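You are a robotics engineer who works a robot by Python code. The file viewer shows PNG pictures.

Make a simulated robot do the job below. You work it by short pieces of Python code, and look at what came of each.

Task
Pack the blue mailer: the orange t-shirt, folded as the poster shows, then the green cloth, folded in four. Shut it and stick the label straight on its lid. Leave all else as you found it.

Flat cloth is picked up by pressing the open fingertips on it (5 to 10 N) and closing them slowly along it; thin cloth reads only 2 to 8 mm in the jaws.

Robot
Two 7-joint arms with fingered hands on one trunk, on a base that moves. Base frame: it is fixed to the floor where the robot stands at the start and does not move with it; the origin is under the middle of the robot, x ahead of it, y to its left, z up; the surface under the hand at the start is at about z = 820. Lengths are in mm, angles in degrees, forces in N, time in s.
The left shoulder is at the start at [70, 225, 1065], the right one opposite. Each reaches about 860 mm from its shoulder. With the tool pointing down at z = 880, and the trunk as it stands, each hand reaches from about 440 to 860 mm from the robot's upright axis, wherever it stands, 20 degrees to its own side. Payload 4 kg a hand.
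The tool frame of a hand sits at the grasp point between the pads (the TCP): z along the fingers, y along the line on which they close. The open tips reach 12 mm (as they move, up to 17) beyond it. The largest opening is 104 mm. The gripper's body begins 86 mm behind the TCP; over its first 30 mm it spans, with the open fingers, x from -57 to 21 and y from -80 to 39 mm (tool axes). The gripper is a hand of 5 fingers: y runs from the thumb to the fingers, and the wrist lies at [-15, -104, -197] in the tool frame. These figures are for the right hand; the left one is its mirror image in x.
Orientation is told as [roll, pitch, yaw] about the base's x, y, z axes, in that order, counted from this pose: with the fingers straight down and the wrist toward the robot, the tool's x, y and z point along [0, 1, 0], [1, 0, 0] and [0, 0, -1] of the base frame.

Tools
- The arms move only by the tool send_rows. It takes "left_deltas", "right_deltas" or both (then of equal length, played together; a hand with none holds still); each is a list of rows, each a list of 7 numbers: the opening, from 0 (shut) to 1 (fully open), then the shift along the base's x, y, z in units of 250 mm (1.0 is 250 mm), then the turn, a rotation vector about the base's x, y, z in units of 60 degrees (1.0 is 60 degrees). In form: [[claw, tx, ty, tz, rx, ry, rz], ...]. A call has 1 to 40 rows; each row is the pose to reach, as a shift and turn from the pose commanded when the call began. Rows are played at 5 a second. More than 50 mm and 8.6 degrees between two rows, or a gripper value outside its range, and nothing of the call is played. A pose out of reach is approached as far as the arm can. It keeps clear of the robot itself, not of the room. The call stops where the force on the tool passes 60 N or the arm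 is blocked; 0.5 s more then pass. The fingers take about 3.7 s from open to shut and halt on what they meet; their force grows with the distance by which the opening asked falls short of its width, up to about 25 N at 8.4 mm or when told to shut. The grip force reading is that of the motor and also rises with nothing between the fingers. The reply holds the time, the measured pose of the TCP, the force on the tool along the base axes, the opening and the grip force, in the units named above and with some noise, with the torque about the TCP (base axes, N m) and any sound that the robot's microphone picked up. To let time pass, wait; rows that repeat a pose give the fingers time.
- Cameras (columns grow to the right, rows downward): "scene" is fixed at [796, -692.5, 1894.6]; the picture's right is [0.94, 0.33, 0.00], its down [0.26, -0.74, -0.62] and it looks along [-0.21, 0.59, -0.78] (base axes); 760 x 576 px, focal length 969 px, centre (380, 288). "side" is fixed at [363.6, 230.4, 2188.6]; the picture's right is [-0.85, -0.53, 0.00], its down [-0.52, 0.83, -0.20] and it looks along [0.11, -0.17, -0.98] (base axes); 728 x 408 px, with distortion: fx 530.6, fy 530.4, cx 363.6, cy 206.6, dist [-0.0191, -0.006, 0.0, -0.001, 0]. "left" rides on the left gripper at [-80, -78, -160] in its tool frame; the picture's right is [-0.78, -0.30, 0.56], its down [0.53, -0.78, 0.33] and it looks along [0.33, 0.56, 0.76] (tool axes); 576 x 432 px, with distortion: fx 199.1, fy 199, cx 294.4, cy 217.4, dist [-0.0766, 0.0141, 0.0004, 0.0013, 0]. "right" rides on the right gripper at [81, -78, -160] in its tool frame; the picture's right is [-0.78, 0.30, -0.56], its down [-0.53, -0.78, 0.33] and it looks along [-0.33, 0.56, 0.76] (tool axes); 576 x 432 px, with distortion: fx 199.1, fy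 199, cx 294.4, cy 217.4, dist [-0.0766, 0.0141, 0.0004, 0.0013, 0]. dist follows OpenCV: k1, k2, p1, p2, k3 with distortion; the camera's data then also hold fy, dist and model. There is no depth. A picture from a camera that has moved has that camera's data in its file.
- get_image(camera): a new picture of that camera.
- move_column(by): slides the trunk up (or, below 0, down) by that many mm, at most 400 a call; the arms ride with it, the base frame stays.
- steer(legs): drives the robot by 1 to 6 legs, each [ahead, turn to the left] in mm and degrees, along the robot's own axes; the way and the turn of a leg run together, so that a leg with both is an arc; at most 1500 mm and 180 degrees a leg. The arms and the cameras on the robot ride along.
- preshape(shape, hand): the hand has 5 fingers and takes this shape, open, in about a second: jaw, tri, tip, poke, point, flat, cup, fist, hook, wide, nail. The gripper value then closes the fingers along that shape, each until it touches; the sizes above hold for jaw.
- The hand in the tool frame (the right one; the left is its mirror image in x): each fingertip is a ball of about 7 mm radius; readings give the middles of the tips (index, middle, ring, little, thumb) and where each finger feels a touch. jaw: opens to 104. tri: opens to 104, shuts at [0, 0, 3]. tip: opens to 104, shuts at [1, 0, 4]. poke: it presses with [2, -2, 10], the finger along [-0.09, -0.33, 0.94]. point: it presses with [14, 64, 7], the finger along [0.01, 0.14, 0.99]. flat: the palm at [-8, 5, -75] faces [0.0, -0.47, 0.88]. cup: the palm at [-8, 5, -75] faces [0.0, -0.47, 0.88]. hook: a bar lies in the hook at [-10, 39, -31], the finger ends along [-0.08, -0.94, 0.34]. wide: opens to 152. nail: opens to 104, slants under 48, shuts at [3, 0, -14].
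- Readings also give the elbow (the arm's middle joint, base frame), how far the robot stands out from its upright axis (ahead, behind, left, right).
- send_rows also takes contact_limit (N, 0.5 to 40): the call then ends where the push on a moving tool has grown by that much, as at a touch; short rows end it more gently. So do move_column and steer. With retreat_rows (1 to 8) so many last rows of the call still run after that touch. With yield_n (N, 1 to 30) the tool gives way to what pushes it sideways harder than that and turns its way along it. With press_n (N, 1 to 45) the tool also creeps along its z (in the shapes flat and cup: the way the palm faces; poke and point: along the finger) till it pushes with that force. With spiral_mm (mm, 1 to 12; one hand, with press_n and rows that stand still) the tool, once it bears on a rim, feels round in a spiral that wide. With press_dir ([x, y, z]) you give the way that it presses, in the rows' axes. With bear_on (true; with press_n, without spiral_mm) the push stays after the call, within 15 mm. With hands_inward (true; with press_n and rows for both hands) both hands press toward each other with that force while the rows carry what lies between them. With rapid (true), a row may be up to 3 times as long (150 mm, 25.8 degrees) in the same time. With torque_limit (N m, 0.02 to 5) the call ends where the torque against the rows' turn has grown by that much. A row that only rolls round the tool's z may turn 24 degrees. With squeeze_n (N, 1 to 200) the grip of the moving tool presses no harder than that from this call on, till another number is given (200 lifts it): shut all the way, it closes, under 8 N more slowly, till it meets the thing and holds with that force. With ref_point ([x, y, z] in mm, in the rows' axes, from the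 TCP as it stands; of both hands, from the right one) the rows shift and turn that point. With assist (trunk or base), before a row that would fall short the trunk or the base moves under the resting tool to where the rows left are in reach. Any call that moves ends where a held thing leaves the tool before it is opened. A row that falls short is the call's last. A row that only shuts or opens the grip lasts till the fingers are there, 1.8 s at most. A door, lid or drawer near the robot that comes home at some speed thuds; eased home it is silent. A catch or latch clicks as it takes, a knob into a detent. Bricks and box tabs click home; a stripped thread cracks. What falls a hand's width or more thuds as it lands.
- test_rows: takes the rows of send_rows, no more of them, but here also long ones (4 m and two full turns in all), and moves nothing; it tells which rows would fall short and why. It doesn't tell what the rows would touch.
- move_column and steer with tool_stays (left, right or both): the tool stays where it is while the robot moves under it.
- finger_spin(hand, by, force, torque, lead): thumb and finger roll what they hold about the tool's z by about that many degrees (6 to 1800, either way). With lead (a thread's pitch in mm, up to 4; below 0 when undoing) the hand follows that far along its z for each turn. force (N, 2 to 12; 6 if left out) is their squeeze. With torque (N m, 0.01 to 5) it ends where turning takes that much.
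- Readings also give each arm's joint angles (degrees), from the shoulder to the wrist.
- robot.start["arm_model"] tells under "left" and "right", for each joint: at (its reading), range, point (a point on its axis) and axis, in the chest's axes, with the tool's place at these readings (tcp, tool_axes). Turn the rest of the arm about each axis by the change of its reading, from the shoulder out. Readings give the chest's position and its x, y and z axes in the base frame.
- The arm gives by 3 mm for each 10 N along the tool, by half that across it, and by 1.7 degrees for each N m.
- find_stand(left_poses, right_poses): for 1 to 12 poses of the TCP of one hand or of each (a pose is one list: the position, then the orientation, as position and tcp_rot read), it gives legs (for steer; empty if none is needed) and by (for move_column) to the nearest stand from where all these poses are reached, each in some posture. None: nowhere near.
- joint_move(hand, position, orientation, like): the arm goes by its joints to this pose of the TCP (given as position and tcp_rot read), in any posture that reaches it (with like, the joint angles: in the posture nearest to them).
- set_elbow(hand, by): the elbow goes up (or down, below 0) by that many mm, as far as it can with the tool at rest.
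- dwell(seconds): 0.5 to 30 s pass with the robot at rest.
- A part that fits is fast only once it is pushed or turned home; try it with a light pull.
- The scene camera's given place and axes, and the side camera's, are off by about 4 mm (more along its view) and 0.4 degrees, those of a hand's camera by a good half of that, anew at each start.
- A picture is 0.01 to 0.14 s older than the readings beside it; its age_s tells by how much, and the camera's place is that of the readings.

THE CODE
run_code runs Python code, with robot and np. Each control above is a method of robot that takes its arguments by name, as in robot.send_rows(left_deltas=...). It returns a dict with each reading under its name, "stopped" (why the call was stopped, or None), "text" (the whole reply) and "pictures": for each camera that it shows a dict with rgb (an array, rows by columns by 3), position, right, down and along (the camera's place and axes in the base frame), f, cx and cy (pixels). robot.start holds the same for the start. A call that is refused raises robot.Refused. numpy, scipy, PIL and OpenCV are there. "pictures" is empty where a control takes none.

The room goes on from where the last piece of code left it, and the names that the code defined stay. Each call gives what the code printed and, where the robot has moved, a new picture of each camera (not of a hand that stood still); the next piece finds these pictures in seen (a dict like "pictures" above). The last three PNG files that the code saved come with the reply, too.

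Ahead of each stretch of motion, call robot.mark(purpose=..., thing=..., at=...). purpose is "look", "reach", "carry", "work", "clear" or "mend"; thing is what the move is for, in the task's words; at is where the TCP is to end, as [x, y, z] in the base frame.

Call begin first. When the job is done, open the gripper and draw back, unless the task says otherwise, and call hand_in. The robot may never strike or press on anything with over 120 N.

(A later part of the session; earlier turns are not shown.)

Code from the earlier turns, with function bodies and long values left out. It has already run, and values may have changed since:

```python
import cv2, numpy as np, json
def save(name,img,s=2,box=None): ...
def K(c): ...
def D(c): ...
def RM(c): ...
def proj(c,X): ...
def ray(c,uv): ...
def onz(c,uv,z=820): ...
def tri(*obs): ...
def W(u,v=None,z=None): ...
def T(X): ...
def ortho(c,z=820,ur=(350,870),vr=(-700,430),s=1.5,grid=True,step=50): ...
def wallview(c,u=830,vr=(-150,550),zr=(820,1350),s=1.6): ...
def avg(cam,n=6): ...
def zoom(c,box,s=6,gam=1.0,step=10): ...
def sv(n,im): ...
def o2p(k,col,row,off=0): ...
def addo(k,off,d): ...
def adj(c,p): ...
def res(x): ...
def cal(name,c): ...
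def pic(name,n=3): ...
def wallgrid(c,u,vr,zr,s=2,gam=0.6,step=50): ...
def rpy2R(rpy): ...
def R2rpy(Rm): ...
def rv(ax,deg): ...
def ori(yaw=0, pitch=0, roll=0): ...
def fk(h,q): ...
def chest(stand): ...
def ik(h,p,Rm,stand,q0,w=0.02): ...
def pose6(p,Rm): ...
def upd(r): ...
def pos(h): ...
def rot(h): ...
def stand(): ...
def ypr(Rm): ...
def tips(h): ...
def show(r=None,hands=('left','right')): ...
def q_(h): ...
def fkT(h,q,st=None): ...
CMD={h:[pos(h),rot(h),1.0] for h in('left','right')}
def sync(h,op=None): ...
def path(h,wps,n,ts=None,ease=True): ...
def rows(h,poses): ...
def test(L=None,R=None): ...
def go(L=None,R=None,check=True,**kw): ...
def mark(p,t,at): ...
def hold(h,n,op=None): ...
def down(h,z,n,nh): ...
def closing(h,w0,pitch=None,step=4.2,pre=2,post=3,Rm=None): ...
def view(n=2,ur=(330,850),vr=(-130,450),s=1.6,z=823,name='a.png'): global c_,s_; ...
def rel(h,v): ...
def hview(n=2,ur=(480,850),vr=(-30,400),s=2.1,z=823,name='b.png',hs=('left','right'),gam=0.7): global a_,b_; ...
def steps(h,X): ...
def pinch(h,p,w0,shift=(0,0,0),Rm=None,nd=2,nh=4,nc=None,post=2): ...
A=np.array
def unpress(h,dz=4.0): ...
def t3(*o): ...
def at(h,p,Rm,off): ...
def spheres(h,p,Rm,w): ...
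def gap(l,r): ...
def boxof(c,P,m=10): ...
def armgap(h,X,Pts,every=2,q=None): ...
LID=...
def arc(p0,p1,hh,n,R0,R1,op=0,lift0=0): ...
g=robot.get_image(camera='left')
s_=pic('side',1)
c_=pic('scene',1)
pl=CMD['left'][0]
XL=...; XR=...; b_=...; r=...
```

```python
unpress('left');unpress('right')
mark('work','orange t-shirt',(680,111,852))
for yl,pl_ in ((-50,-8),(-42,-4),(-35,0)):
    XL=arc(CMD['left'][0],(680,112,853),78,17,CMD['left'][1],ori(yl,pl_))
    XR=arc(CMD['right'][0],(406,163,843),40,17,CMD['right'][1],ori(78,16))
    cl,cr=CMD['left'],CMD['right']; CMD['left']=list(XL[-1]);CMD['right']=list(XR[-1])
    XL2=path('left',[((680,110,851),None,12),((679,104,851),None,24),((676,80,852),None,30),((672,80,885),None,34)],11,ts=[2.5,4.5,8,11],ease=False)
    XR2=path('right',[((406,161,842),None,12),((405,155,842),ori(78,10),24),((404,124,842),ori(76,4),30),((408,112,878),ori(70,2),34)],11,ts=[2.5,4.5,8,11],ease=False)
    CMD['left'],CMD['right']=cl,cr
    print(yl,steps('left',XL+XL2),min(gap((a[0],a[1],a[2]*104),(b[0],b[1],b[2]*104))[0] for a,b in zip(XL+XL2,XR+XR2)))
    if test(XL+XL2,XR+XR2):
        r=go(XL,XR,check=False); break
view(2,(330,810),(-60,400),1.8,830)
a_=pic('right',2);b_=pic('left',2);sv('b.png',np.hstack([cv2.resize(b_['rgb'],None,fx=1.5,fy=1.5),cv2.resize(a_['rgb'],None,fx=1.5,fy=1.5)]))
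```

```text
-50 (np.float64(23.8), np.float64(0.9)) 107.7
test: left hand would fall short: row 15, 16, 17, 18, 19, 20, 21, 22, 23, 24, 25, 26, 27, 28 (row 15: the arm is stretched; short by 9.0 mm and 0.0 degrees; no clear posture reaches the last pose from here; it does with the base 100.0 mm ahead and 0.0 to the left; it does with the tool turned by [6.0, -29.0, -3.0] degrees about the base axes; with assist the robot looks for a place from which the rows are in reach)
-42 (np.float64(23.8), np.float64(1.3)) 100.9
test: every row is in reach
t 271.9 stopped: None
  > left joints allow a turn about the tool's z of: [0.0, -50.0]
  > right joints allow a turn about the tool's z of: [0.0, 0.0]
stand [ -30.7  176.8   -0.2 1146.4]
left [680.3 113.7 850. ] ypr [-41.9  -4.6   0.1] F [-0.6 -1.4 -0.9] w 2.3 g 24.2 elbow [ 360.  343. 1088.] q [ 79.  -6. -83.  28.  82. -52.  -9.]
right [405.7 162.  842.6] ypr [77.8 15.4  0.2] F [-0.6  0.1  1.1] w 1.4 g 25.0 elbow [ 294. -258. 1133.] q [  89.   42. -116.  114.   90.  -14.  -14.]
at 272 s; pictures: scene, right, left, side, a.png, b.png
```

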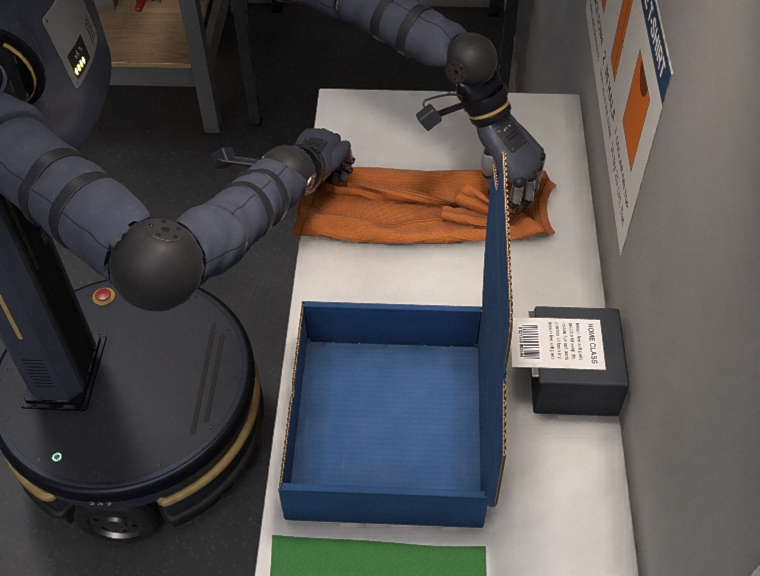

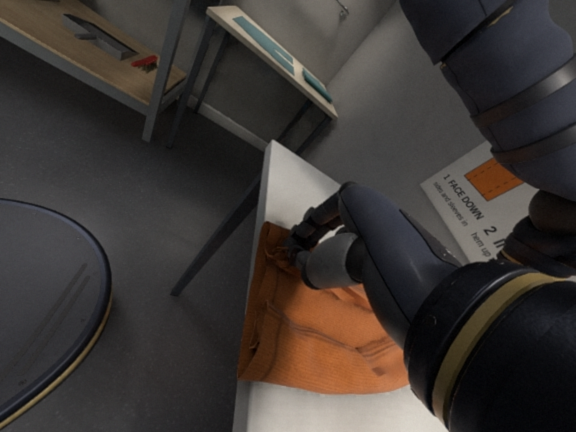

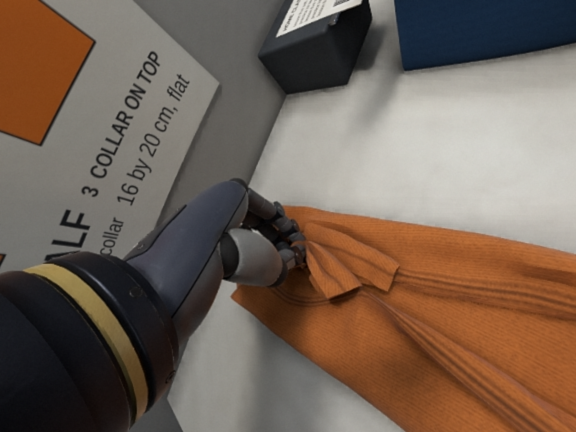

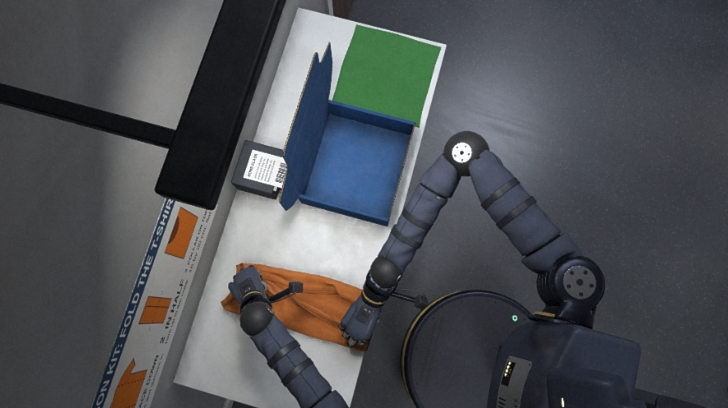

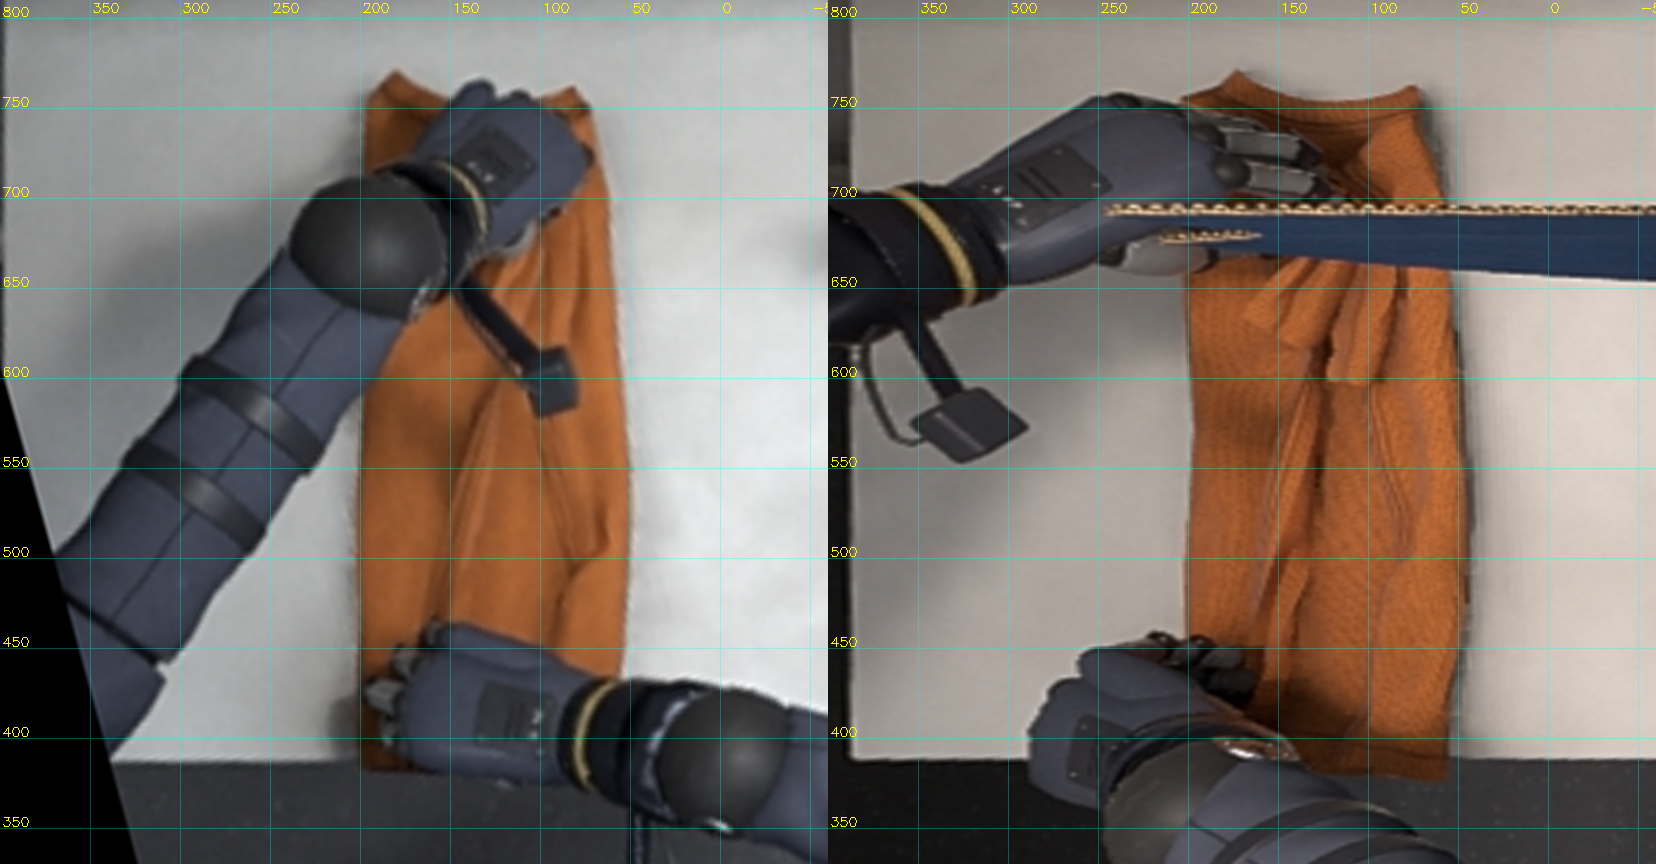

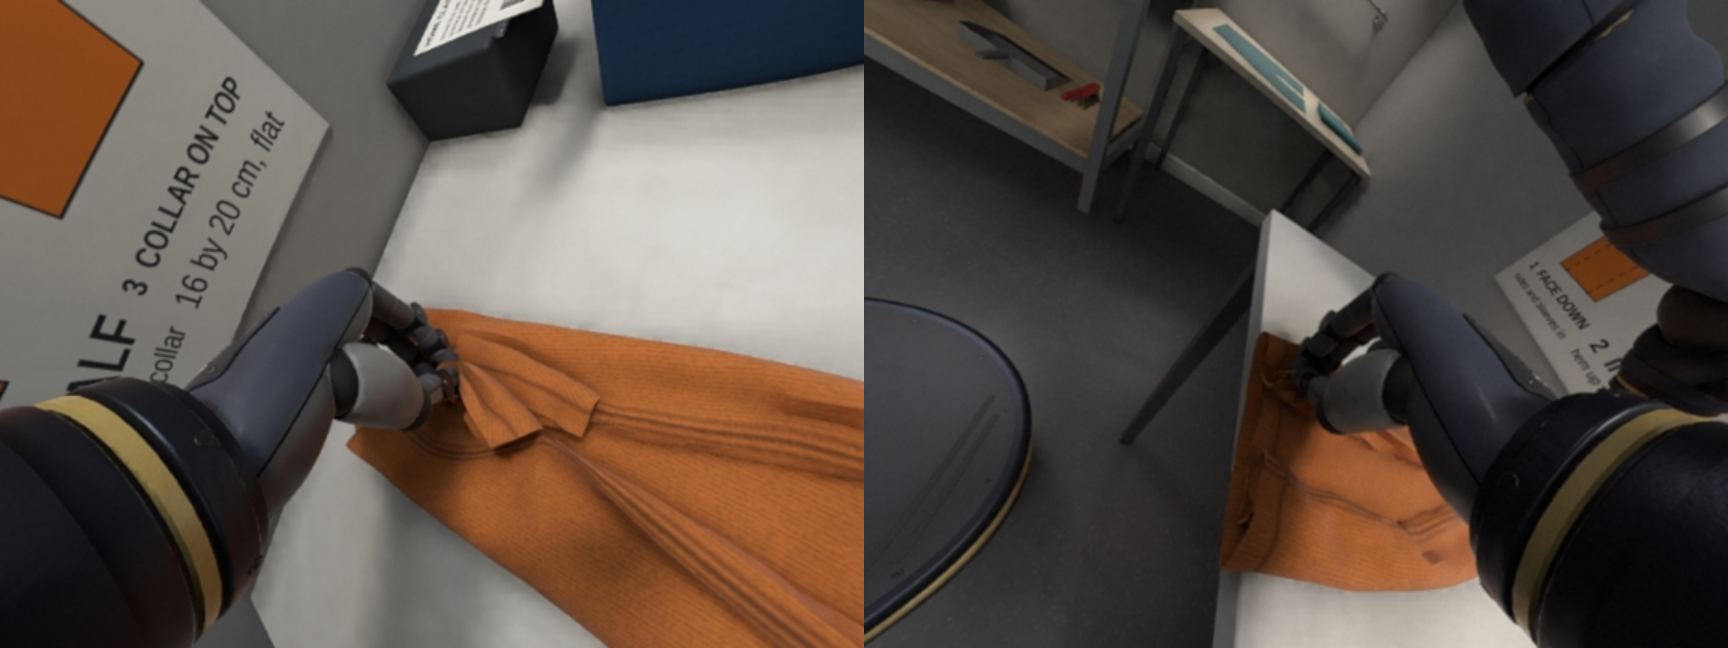

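```python
XL=path('left',[((680,139,850),None,0)],4);XR=path('right',[((404,186,843),None,0)],4)
r=go(XL,XR)
view(2,(330,810),(-60,400),1.8,830)
```

```text
test: every row is in reach
t 273.2 stopped: None
  > left joints allow a turn about the tool's z of: [10.0, -60.0]
  > right joints allow a turn about the tool's z of: [0.0, 0.0]
stand [ -30.6  176.7   -0.2 1144.9]
left [679.9 141.  846.7] ypr [-41.9  -4.9  -0.2] F [-0.4 -0.4 -0.4] w 2.3 g 25.0 elbow [ 364.  376. 1083.] q [ 79.  -1. -82.  35.  81. -53.  -8.]
right [404.1 185.1 842.4] ypr [77.8 15.4  0.3] F [-2.1 -0.2  0.2] w 1.4 g 25.3 elbow [ 307. -240. 1132.] q [  89.   38. -116.  114.   80.  -14.   -1.]
at 273 s; pictures: scene, right, left, side, a.png
```

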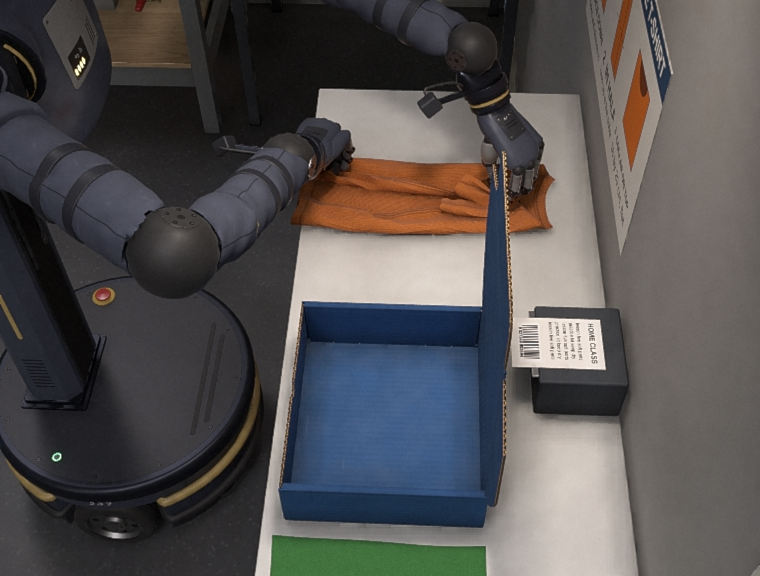

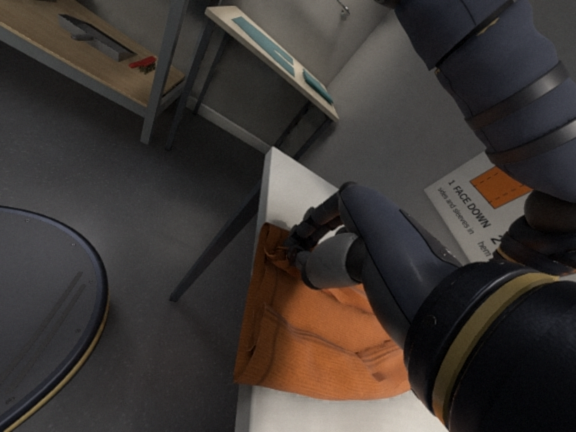

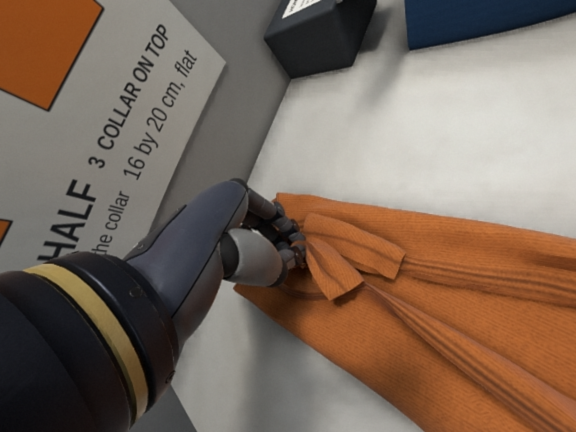

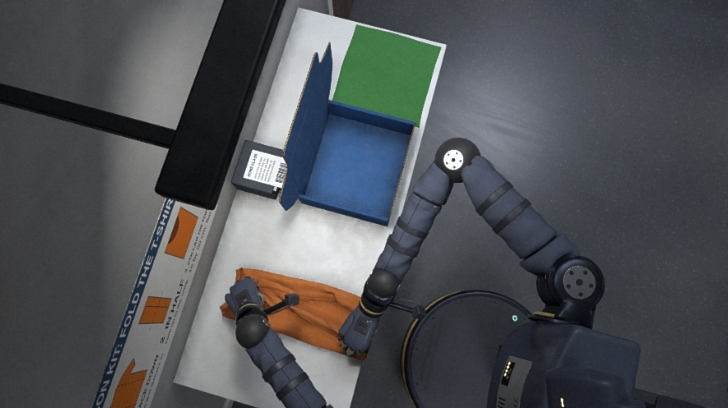

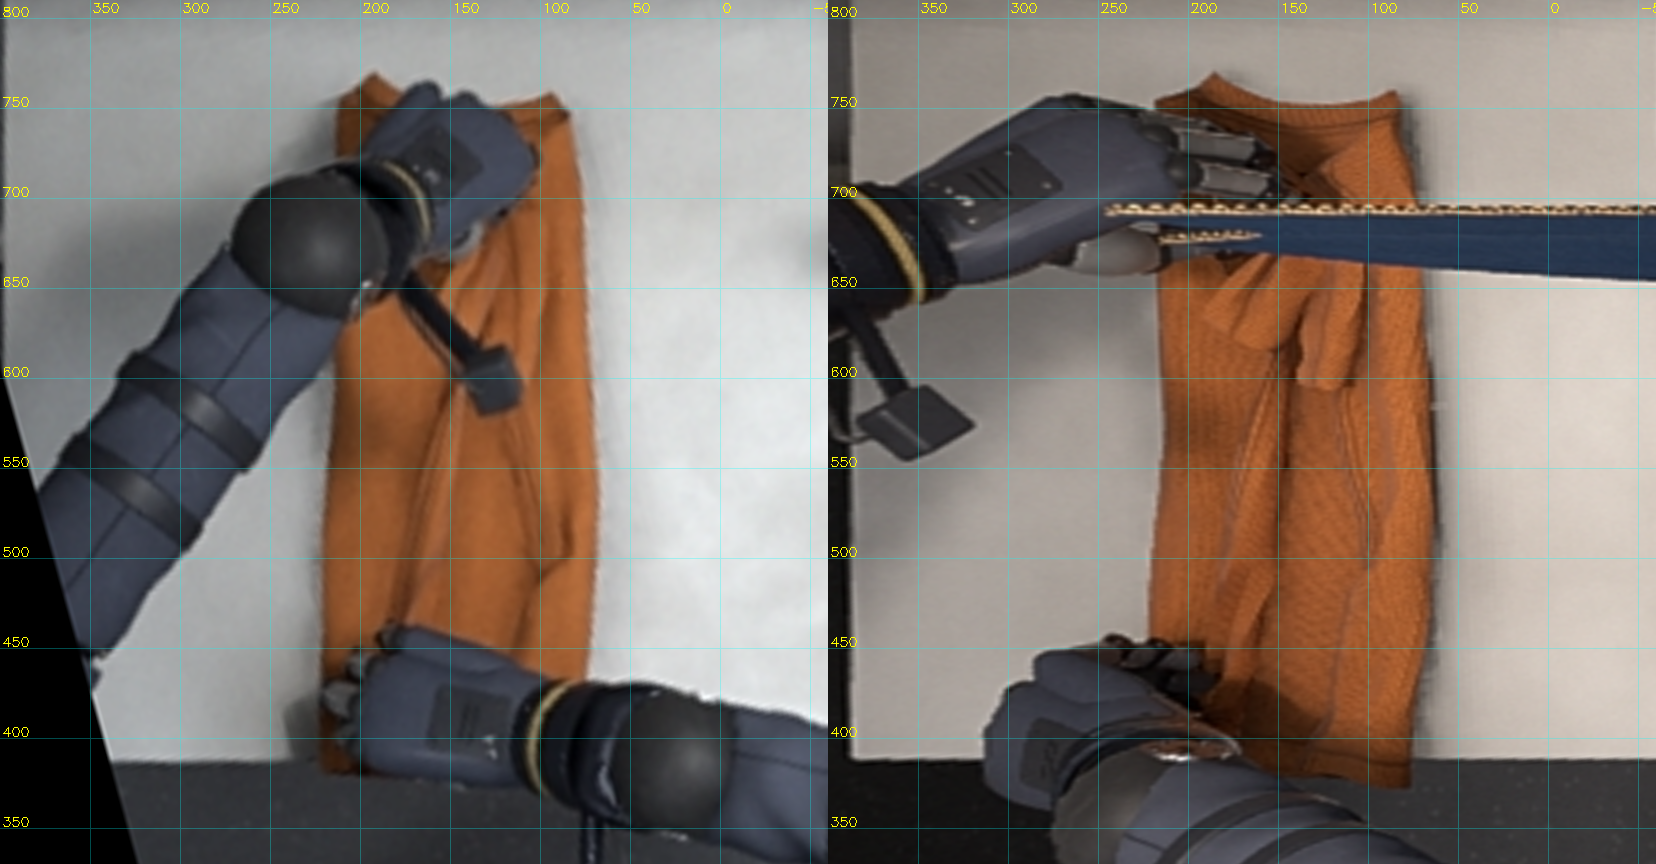

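```python
mark('clear','orange t-shirt',(660,250,915))
XL=path('left',[((663,165,850),None,0)],4);XR=path('right',[((388,211,843),None,0)],4)
CMD['left']=list(XL[-1]);CMD['right']=list(XR[-1])
XL+=path('left',[((663,163,850),None,12),((662,157,850),None,24),((659,128,851),None,30),((655,128,885),None,34),((670,215,915),ori(-48,6),38),((690,262,905),ori(-50,8),38)],19,ts=[2.5,4.5,8,11,16,19],ease=False)
XR+=path('right',[((388,209,842),None,12),((388,203,842),ori(78,10),24),((388,170,842),ori(76,4),30),((395,155,880),ori(70,2),34),((500,95,915),ori(52,5),38),((600,70,915),ori(42,8),38)],19,ts=[2.5,4.5,8,11,15,19],ease=False)
sync('left',0);sync('right',0)
print(steps('left',XL),steps('right',XR),min(gap((a[0],a[1],a[2]*104),(b[0],b[1],b[2]*104))[0] for a,b in zip(XL,XR)),armgap('right',XR,LID,4))
r=go(XL,XR)
if r:
  view(2,(330,810),(-60,400),1.8,830)
  hview(2,(560,800),(40,300),3,830)
```

```text
(np.float64(23.8), np.float64(2.3)) (np.float64(38.7), np.float64(4.6)) 55.2 [(239, 237), (253, 256), (250, 256), (251, 252), (224, 221), (134, 117), (96, 79)]
test: every row is in reach
t 278.4 stopped: None
  > left joints allow a turn about the tool's z of: [30.0, -130.0]
  > right joints allow a turn about the tool's z of: [190.0, 0.0]
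stand [ -30.8  176.4   -0.2 1146. ]
left [689.8 261.5 905.5] ypr [-49.5   8.1   0. ] F [-0.3 -1.1 -1.1] w 38.2 g 0.0 elbow [ 342.  519. 1081.] q [ 77.  24. -74.  58.  91. -50. -24.]
right [598.7  69.5 914.9] ypr [42.4  7.9  0. ] F [-1.2  1.6 -1.4] w 36.7 g 0.0 elbow [ 302. -248. 1162.] q [  95.   40. -106.   91.   84.  -33.   13.]
at 278 s; pictures: scene, right, left, side, a.png, b.png
```

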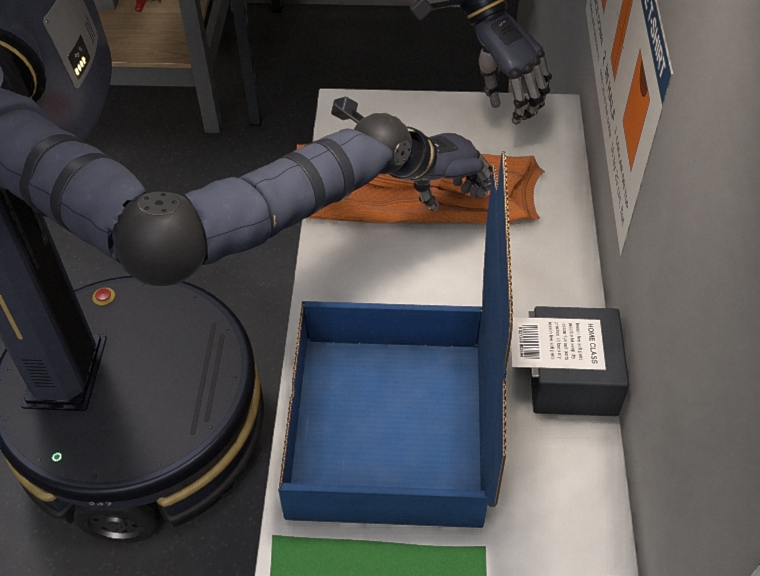

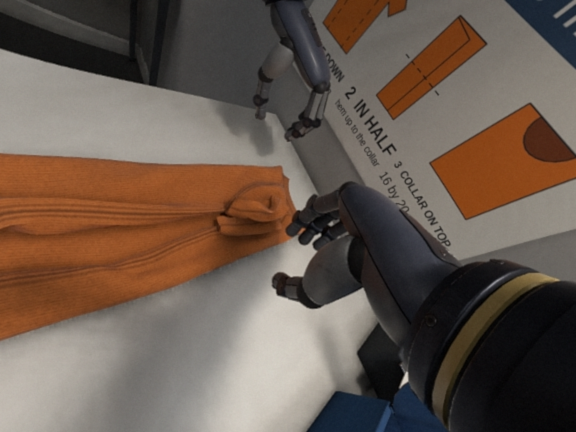

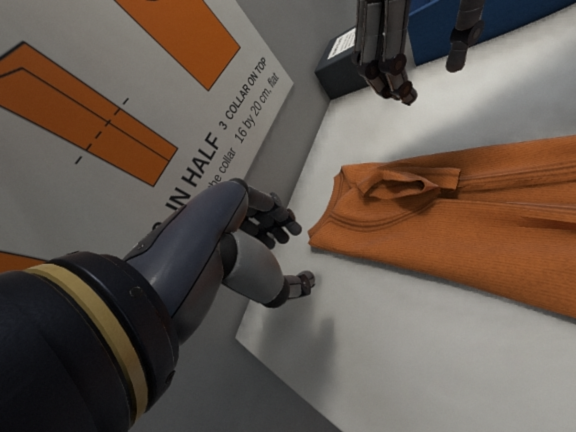

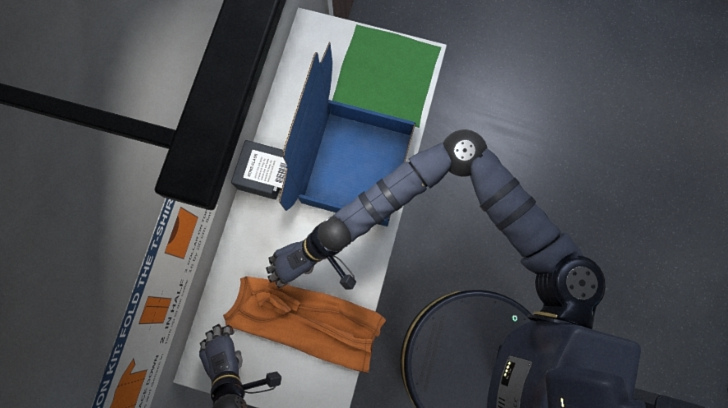

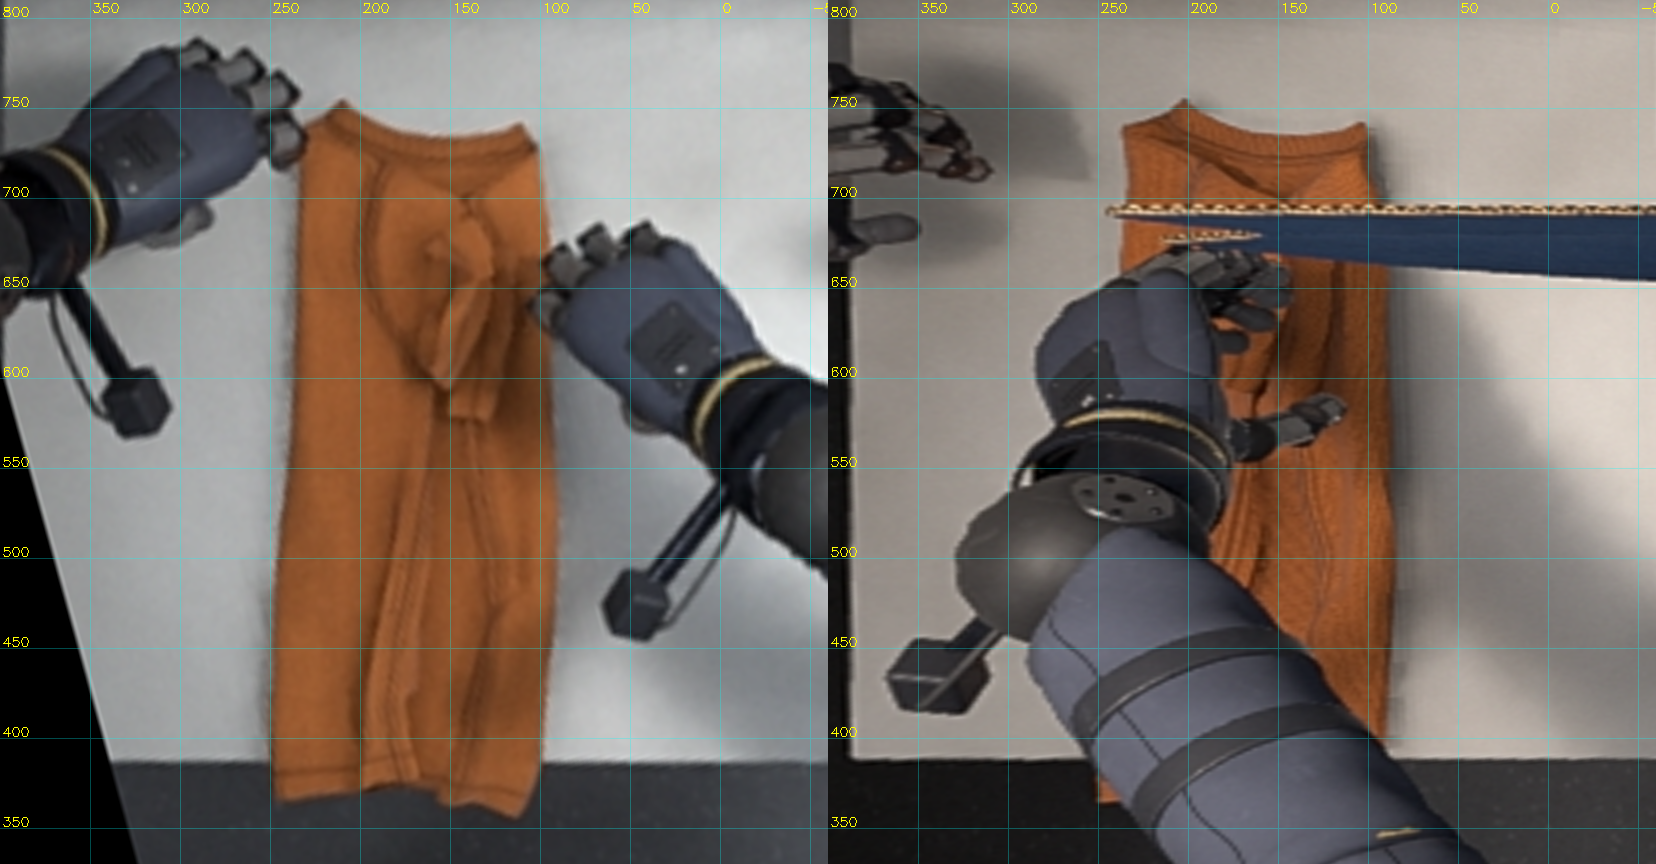

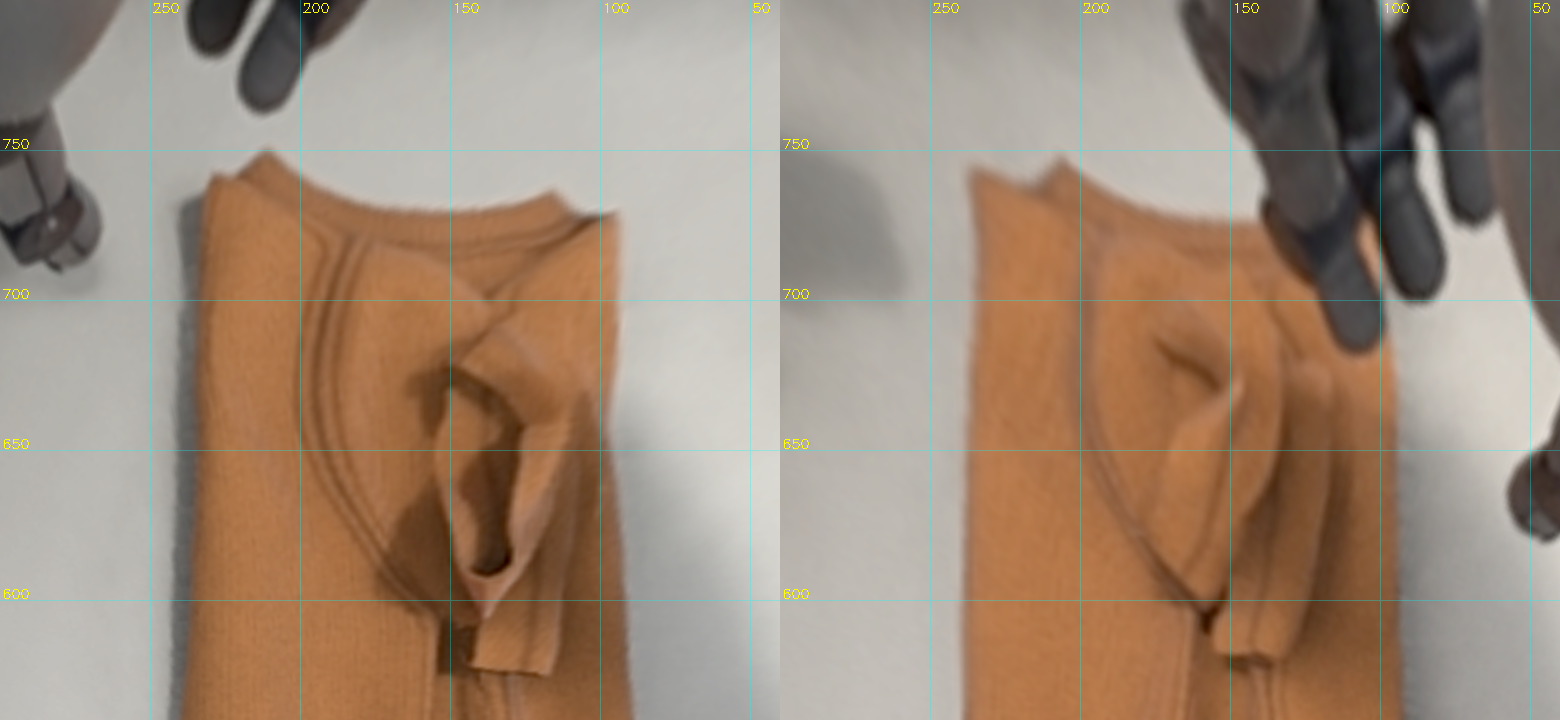

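```python
for y in (35,40,45,50): print(y,gap((A([723,221,833.]),ori(-y,3),38),(A([713,111,833.]),ori(y,3),38)))
mark('reach','orange t-shirt',(713,111,835))
PL=A([723,221,839.]);PR=A([713,111,839.]);RL=ori(-42,3);RR=ori(42,3)
XL=path('left',[((719,225,872),RL,38),(PL,RL,38)],10)
XR=path('right',[((690,100,890),RR,38),((711,109,866),RR,38),(PR,RR,38)],10)
print(min(gap((a[0],a[1],a[2]*104),(b[0],b[1],b[2]*104))[0] for a,b in zip(XL,XR)),armgap('right',XR,LID))
r=go(XL,XR)
if r:
  print(tips('left'));print(tips('right'))
  a_=pic('right',2);b_=pic('left',2)
  sv('b.png',np.hstack([zoom(b_,(220,170,400,330),4.4,0.7),zoom(a_,(190,170,370,330),4.4,0.7)]))
```

```text
35 (np.float64(20.9), 28, 28)
40 (np.float64(25.7), 2, 2)
45 (np.float64(21.0), 2, 2)
50 (np.float64(17.0), 2, 2)
23.8 [(86, 73), (59, 56), (40, 38), (37, 36), (38, 39), (39, 39)]
test: every row is in reach
t 281.0 stopped: None
  > left joints allow a turn about the tool's z of: [0.0, -80.0]
  > right joints allow a turn about the tool's z of: [10.0, -10.0]
stand [ -30.6  176.8   -0.2 1146.5]
left [723.1 220.7 839.8] ypr [-42.    3.1  -0.1] F [-0.7 -0.4  0.4] w 38.2 g 0.2 elbow [ 360.  422. 1068.] q [ 75.   7. -76.  32.  87. -47. -24.]
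right [712.2 110.8 838.6] ypr [42.4  3.1  0. ] F [-0.9 -1.1 -0.4] w 36.8 g 0.0 elbow [ 360. -103. 1091.] q [ 80.  13. -94.  41. 103. -40. -22.]
[[738.7 199.  837.3]
 [750.8 211.1 837.3]
 [761.9 223.2 839.9]
 [771.8 234.5 852.7]
 [704.1 237.6 835.3]]
[[727.3 133.1 835.5]
 [738.7 120.1 835.9]
 [750.6 108.6 839.6]
 [761.1  97.9 852.2]
 [691.9  92.7 833.8]]
at 281 s; pictures: scene, right, left, side, b.png
```

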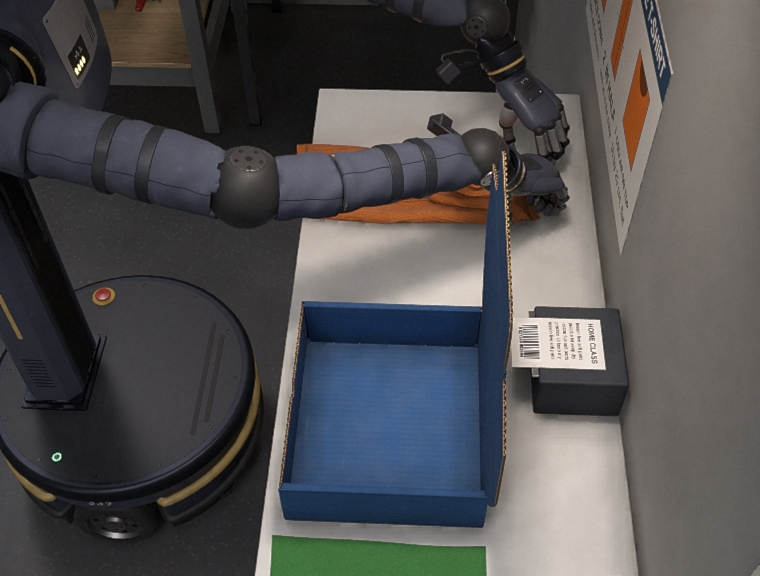

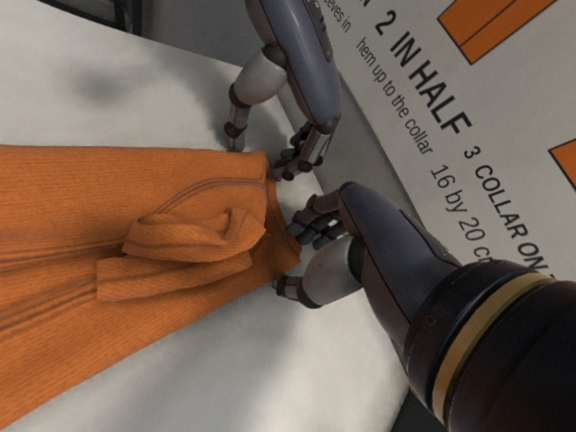

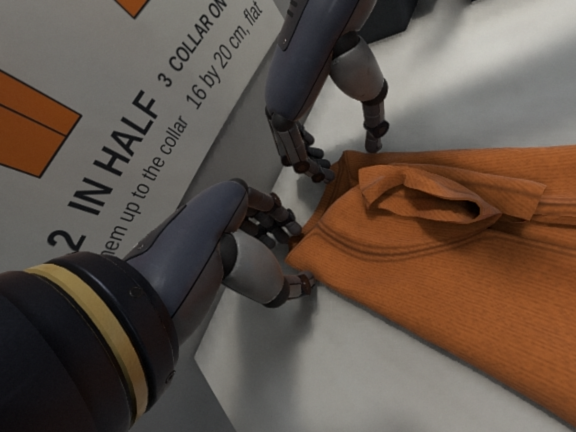

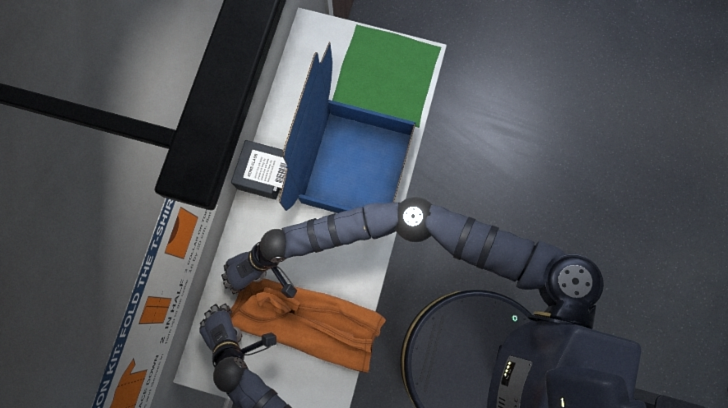

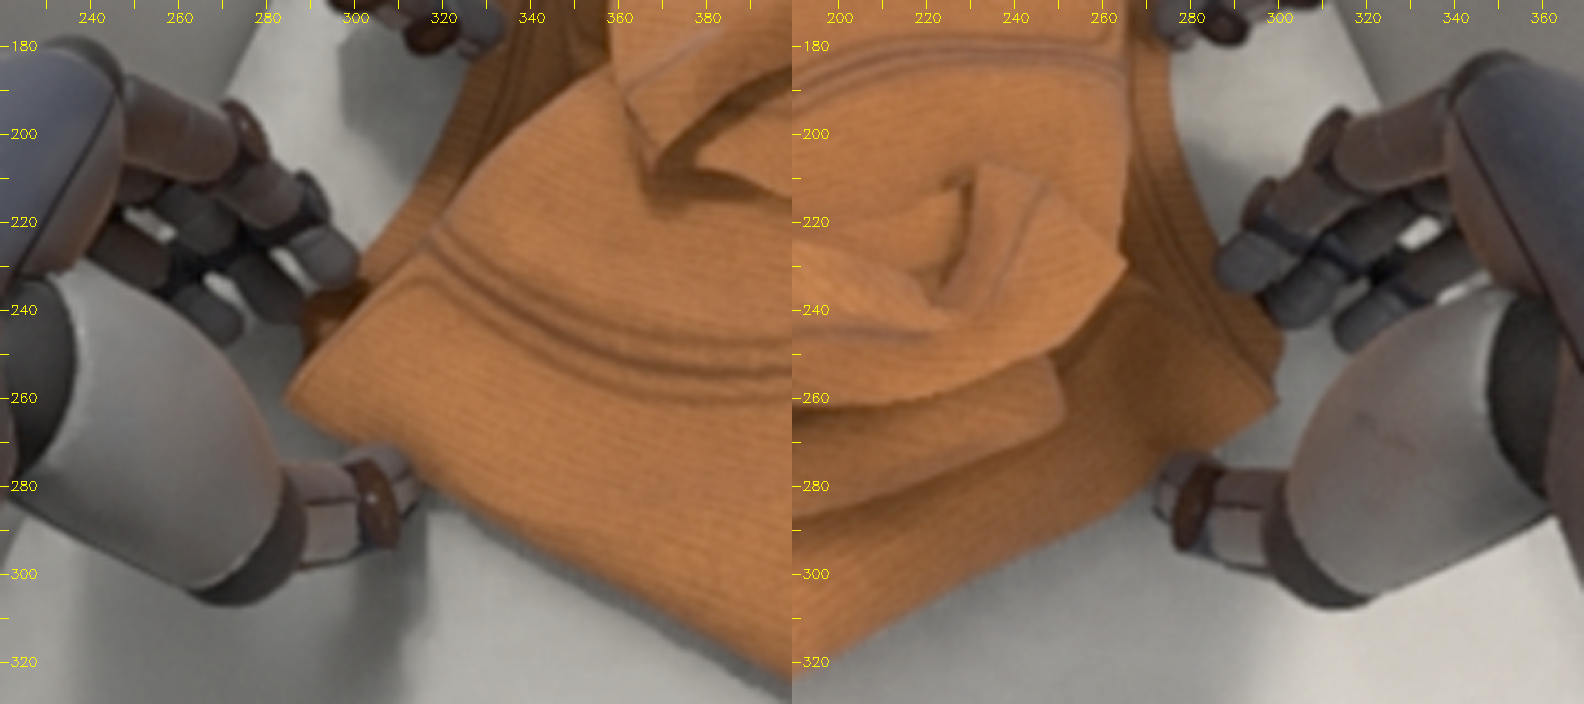

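```python
XL=pinch('left',(723,221,835),38,nc=8,nh=2);XR=pinch('right',(713,111,835),38,nc=8,nh=2)
r=go(XL,XR,check=False,press_n=7,press_dir=[0,0,-1])
a_=pic('right',2);b_=pic('left',2)
sv('b.png',np.hstack([zoom(b_,(220,170,400,330),4.4,0.7),zoom(a_,(190,170,370,330),4.4,0.7)]))
view(1,(330,810),(-60,400),1.8,830)
```

```text
t 286.3 stopped: None
  > left_mean force: [0.45, -0.85, 6.64]
  > right_mean force: [0.22, -1.09, 6.32]
  > left joints allow a turn about the tool's z of: [0.0, -80.0]
  > right joints allow a turn about the tool's z of: [10.0, -10.0]
stand [ -32.9  176.8   -0.2 1146.6]
left [722.6 219.4 831.8] ypr [-42.1   3.7  -0. ] F [ 2.  -0.5  7.8] w 5.9 g 25.1 elbow [ 360.  416. 1063.] q [ 74.   6. -75.  31.  87. -46. -26.]
right [712.7 111.5 831.6] ypr [42.3  3.7 -0.2] F [ 0.1 -1.   6.7] w 6.2 g 24.4 elbow [ 359. -100. 1084.] q [ 79.  12. -93.  39. 103. -40. -23.]
at 287 s; pictures: scene, right, left, side, b.png, a.png
```

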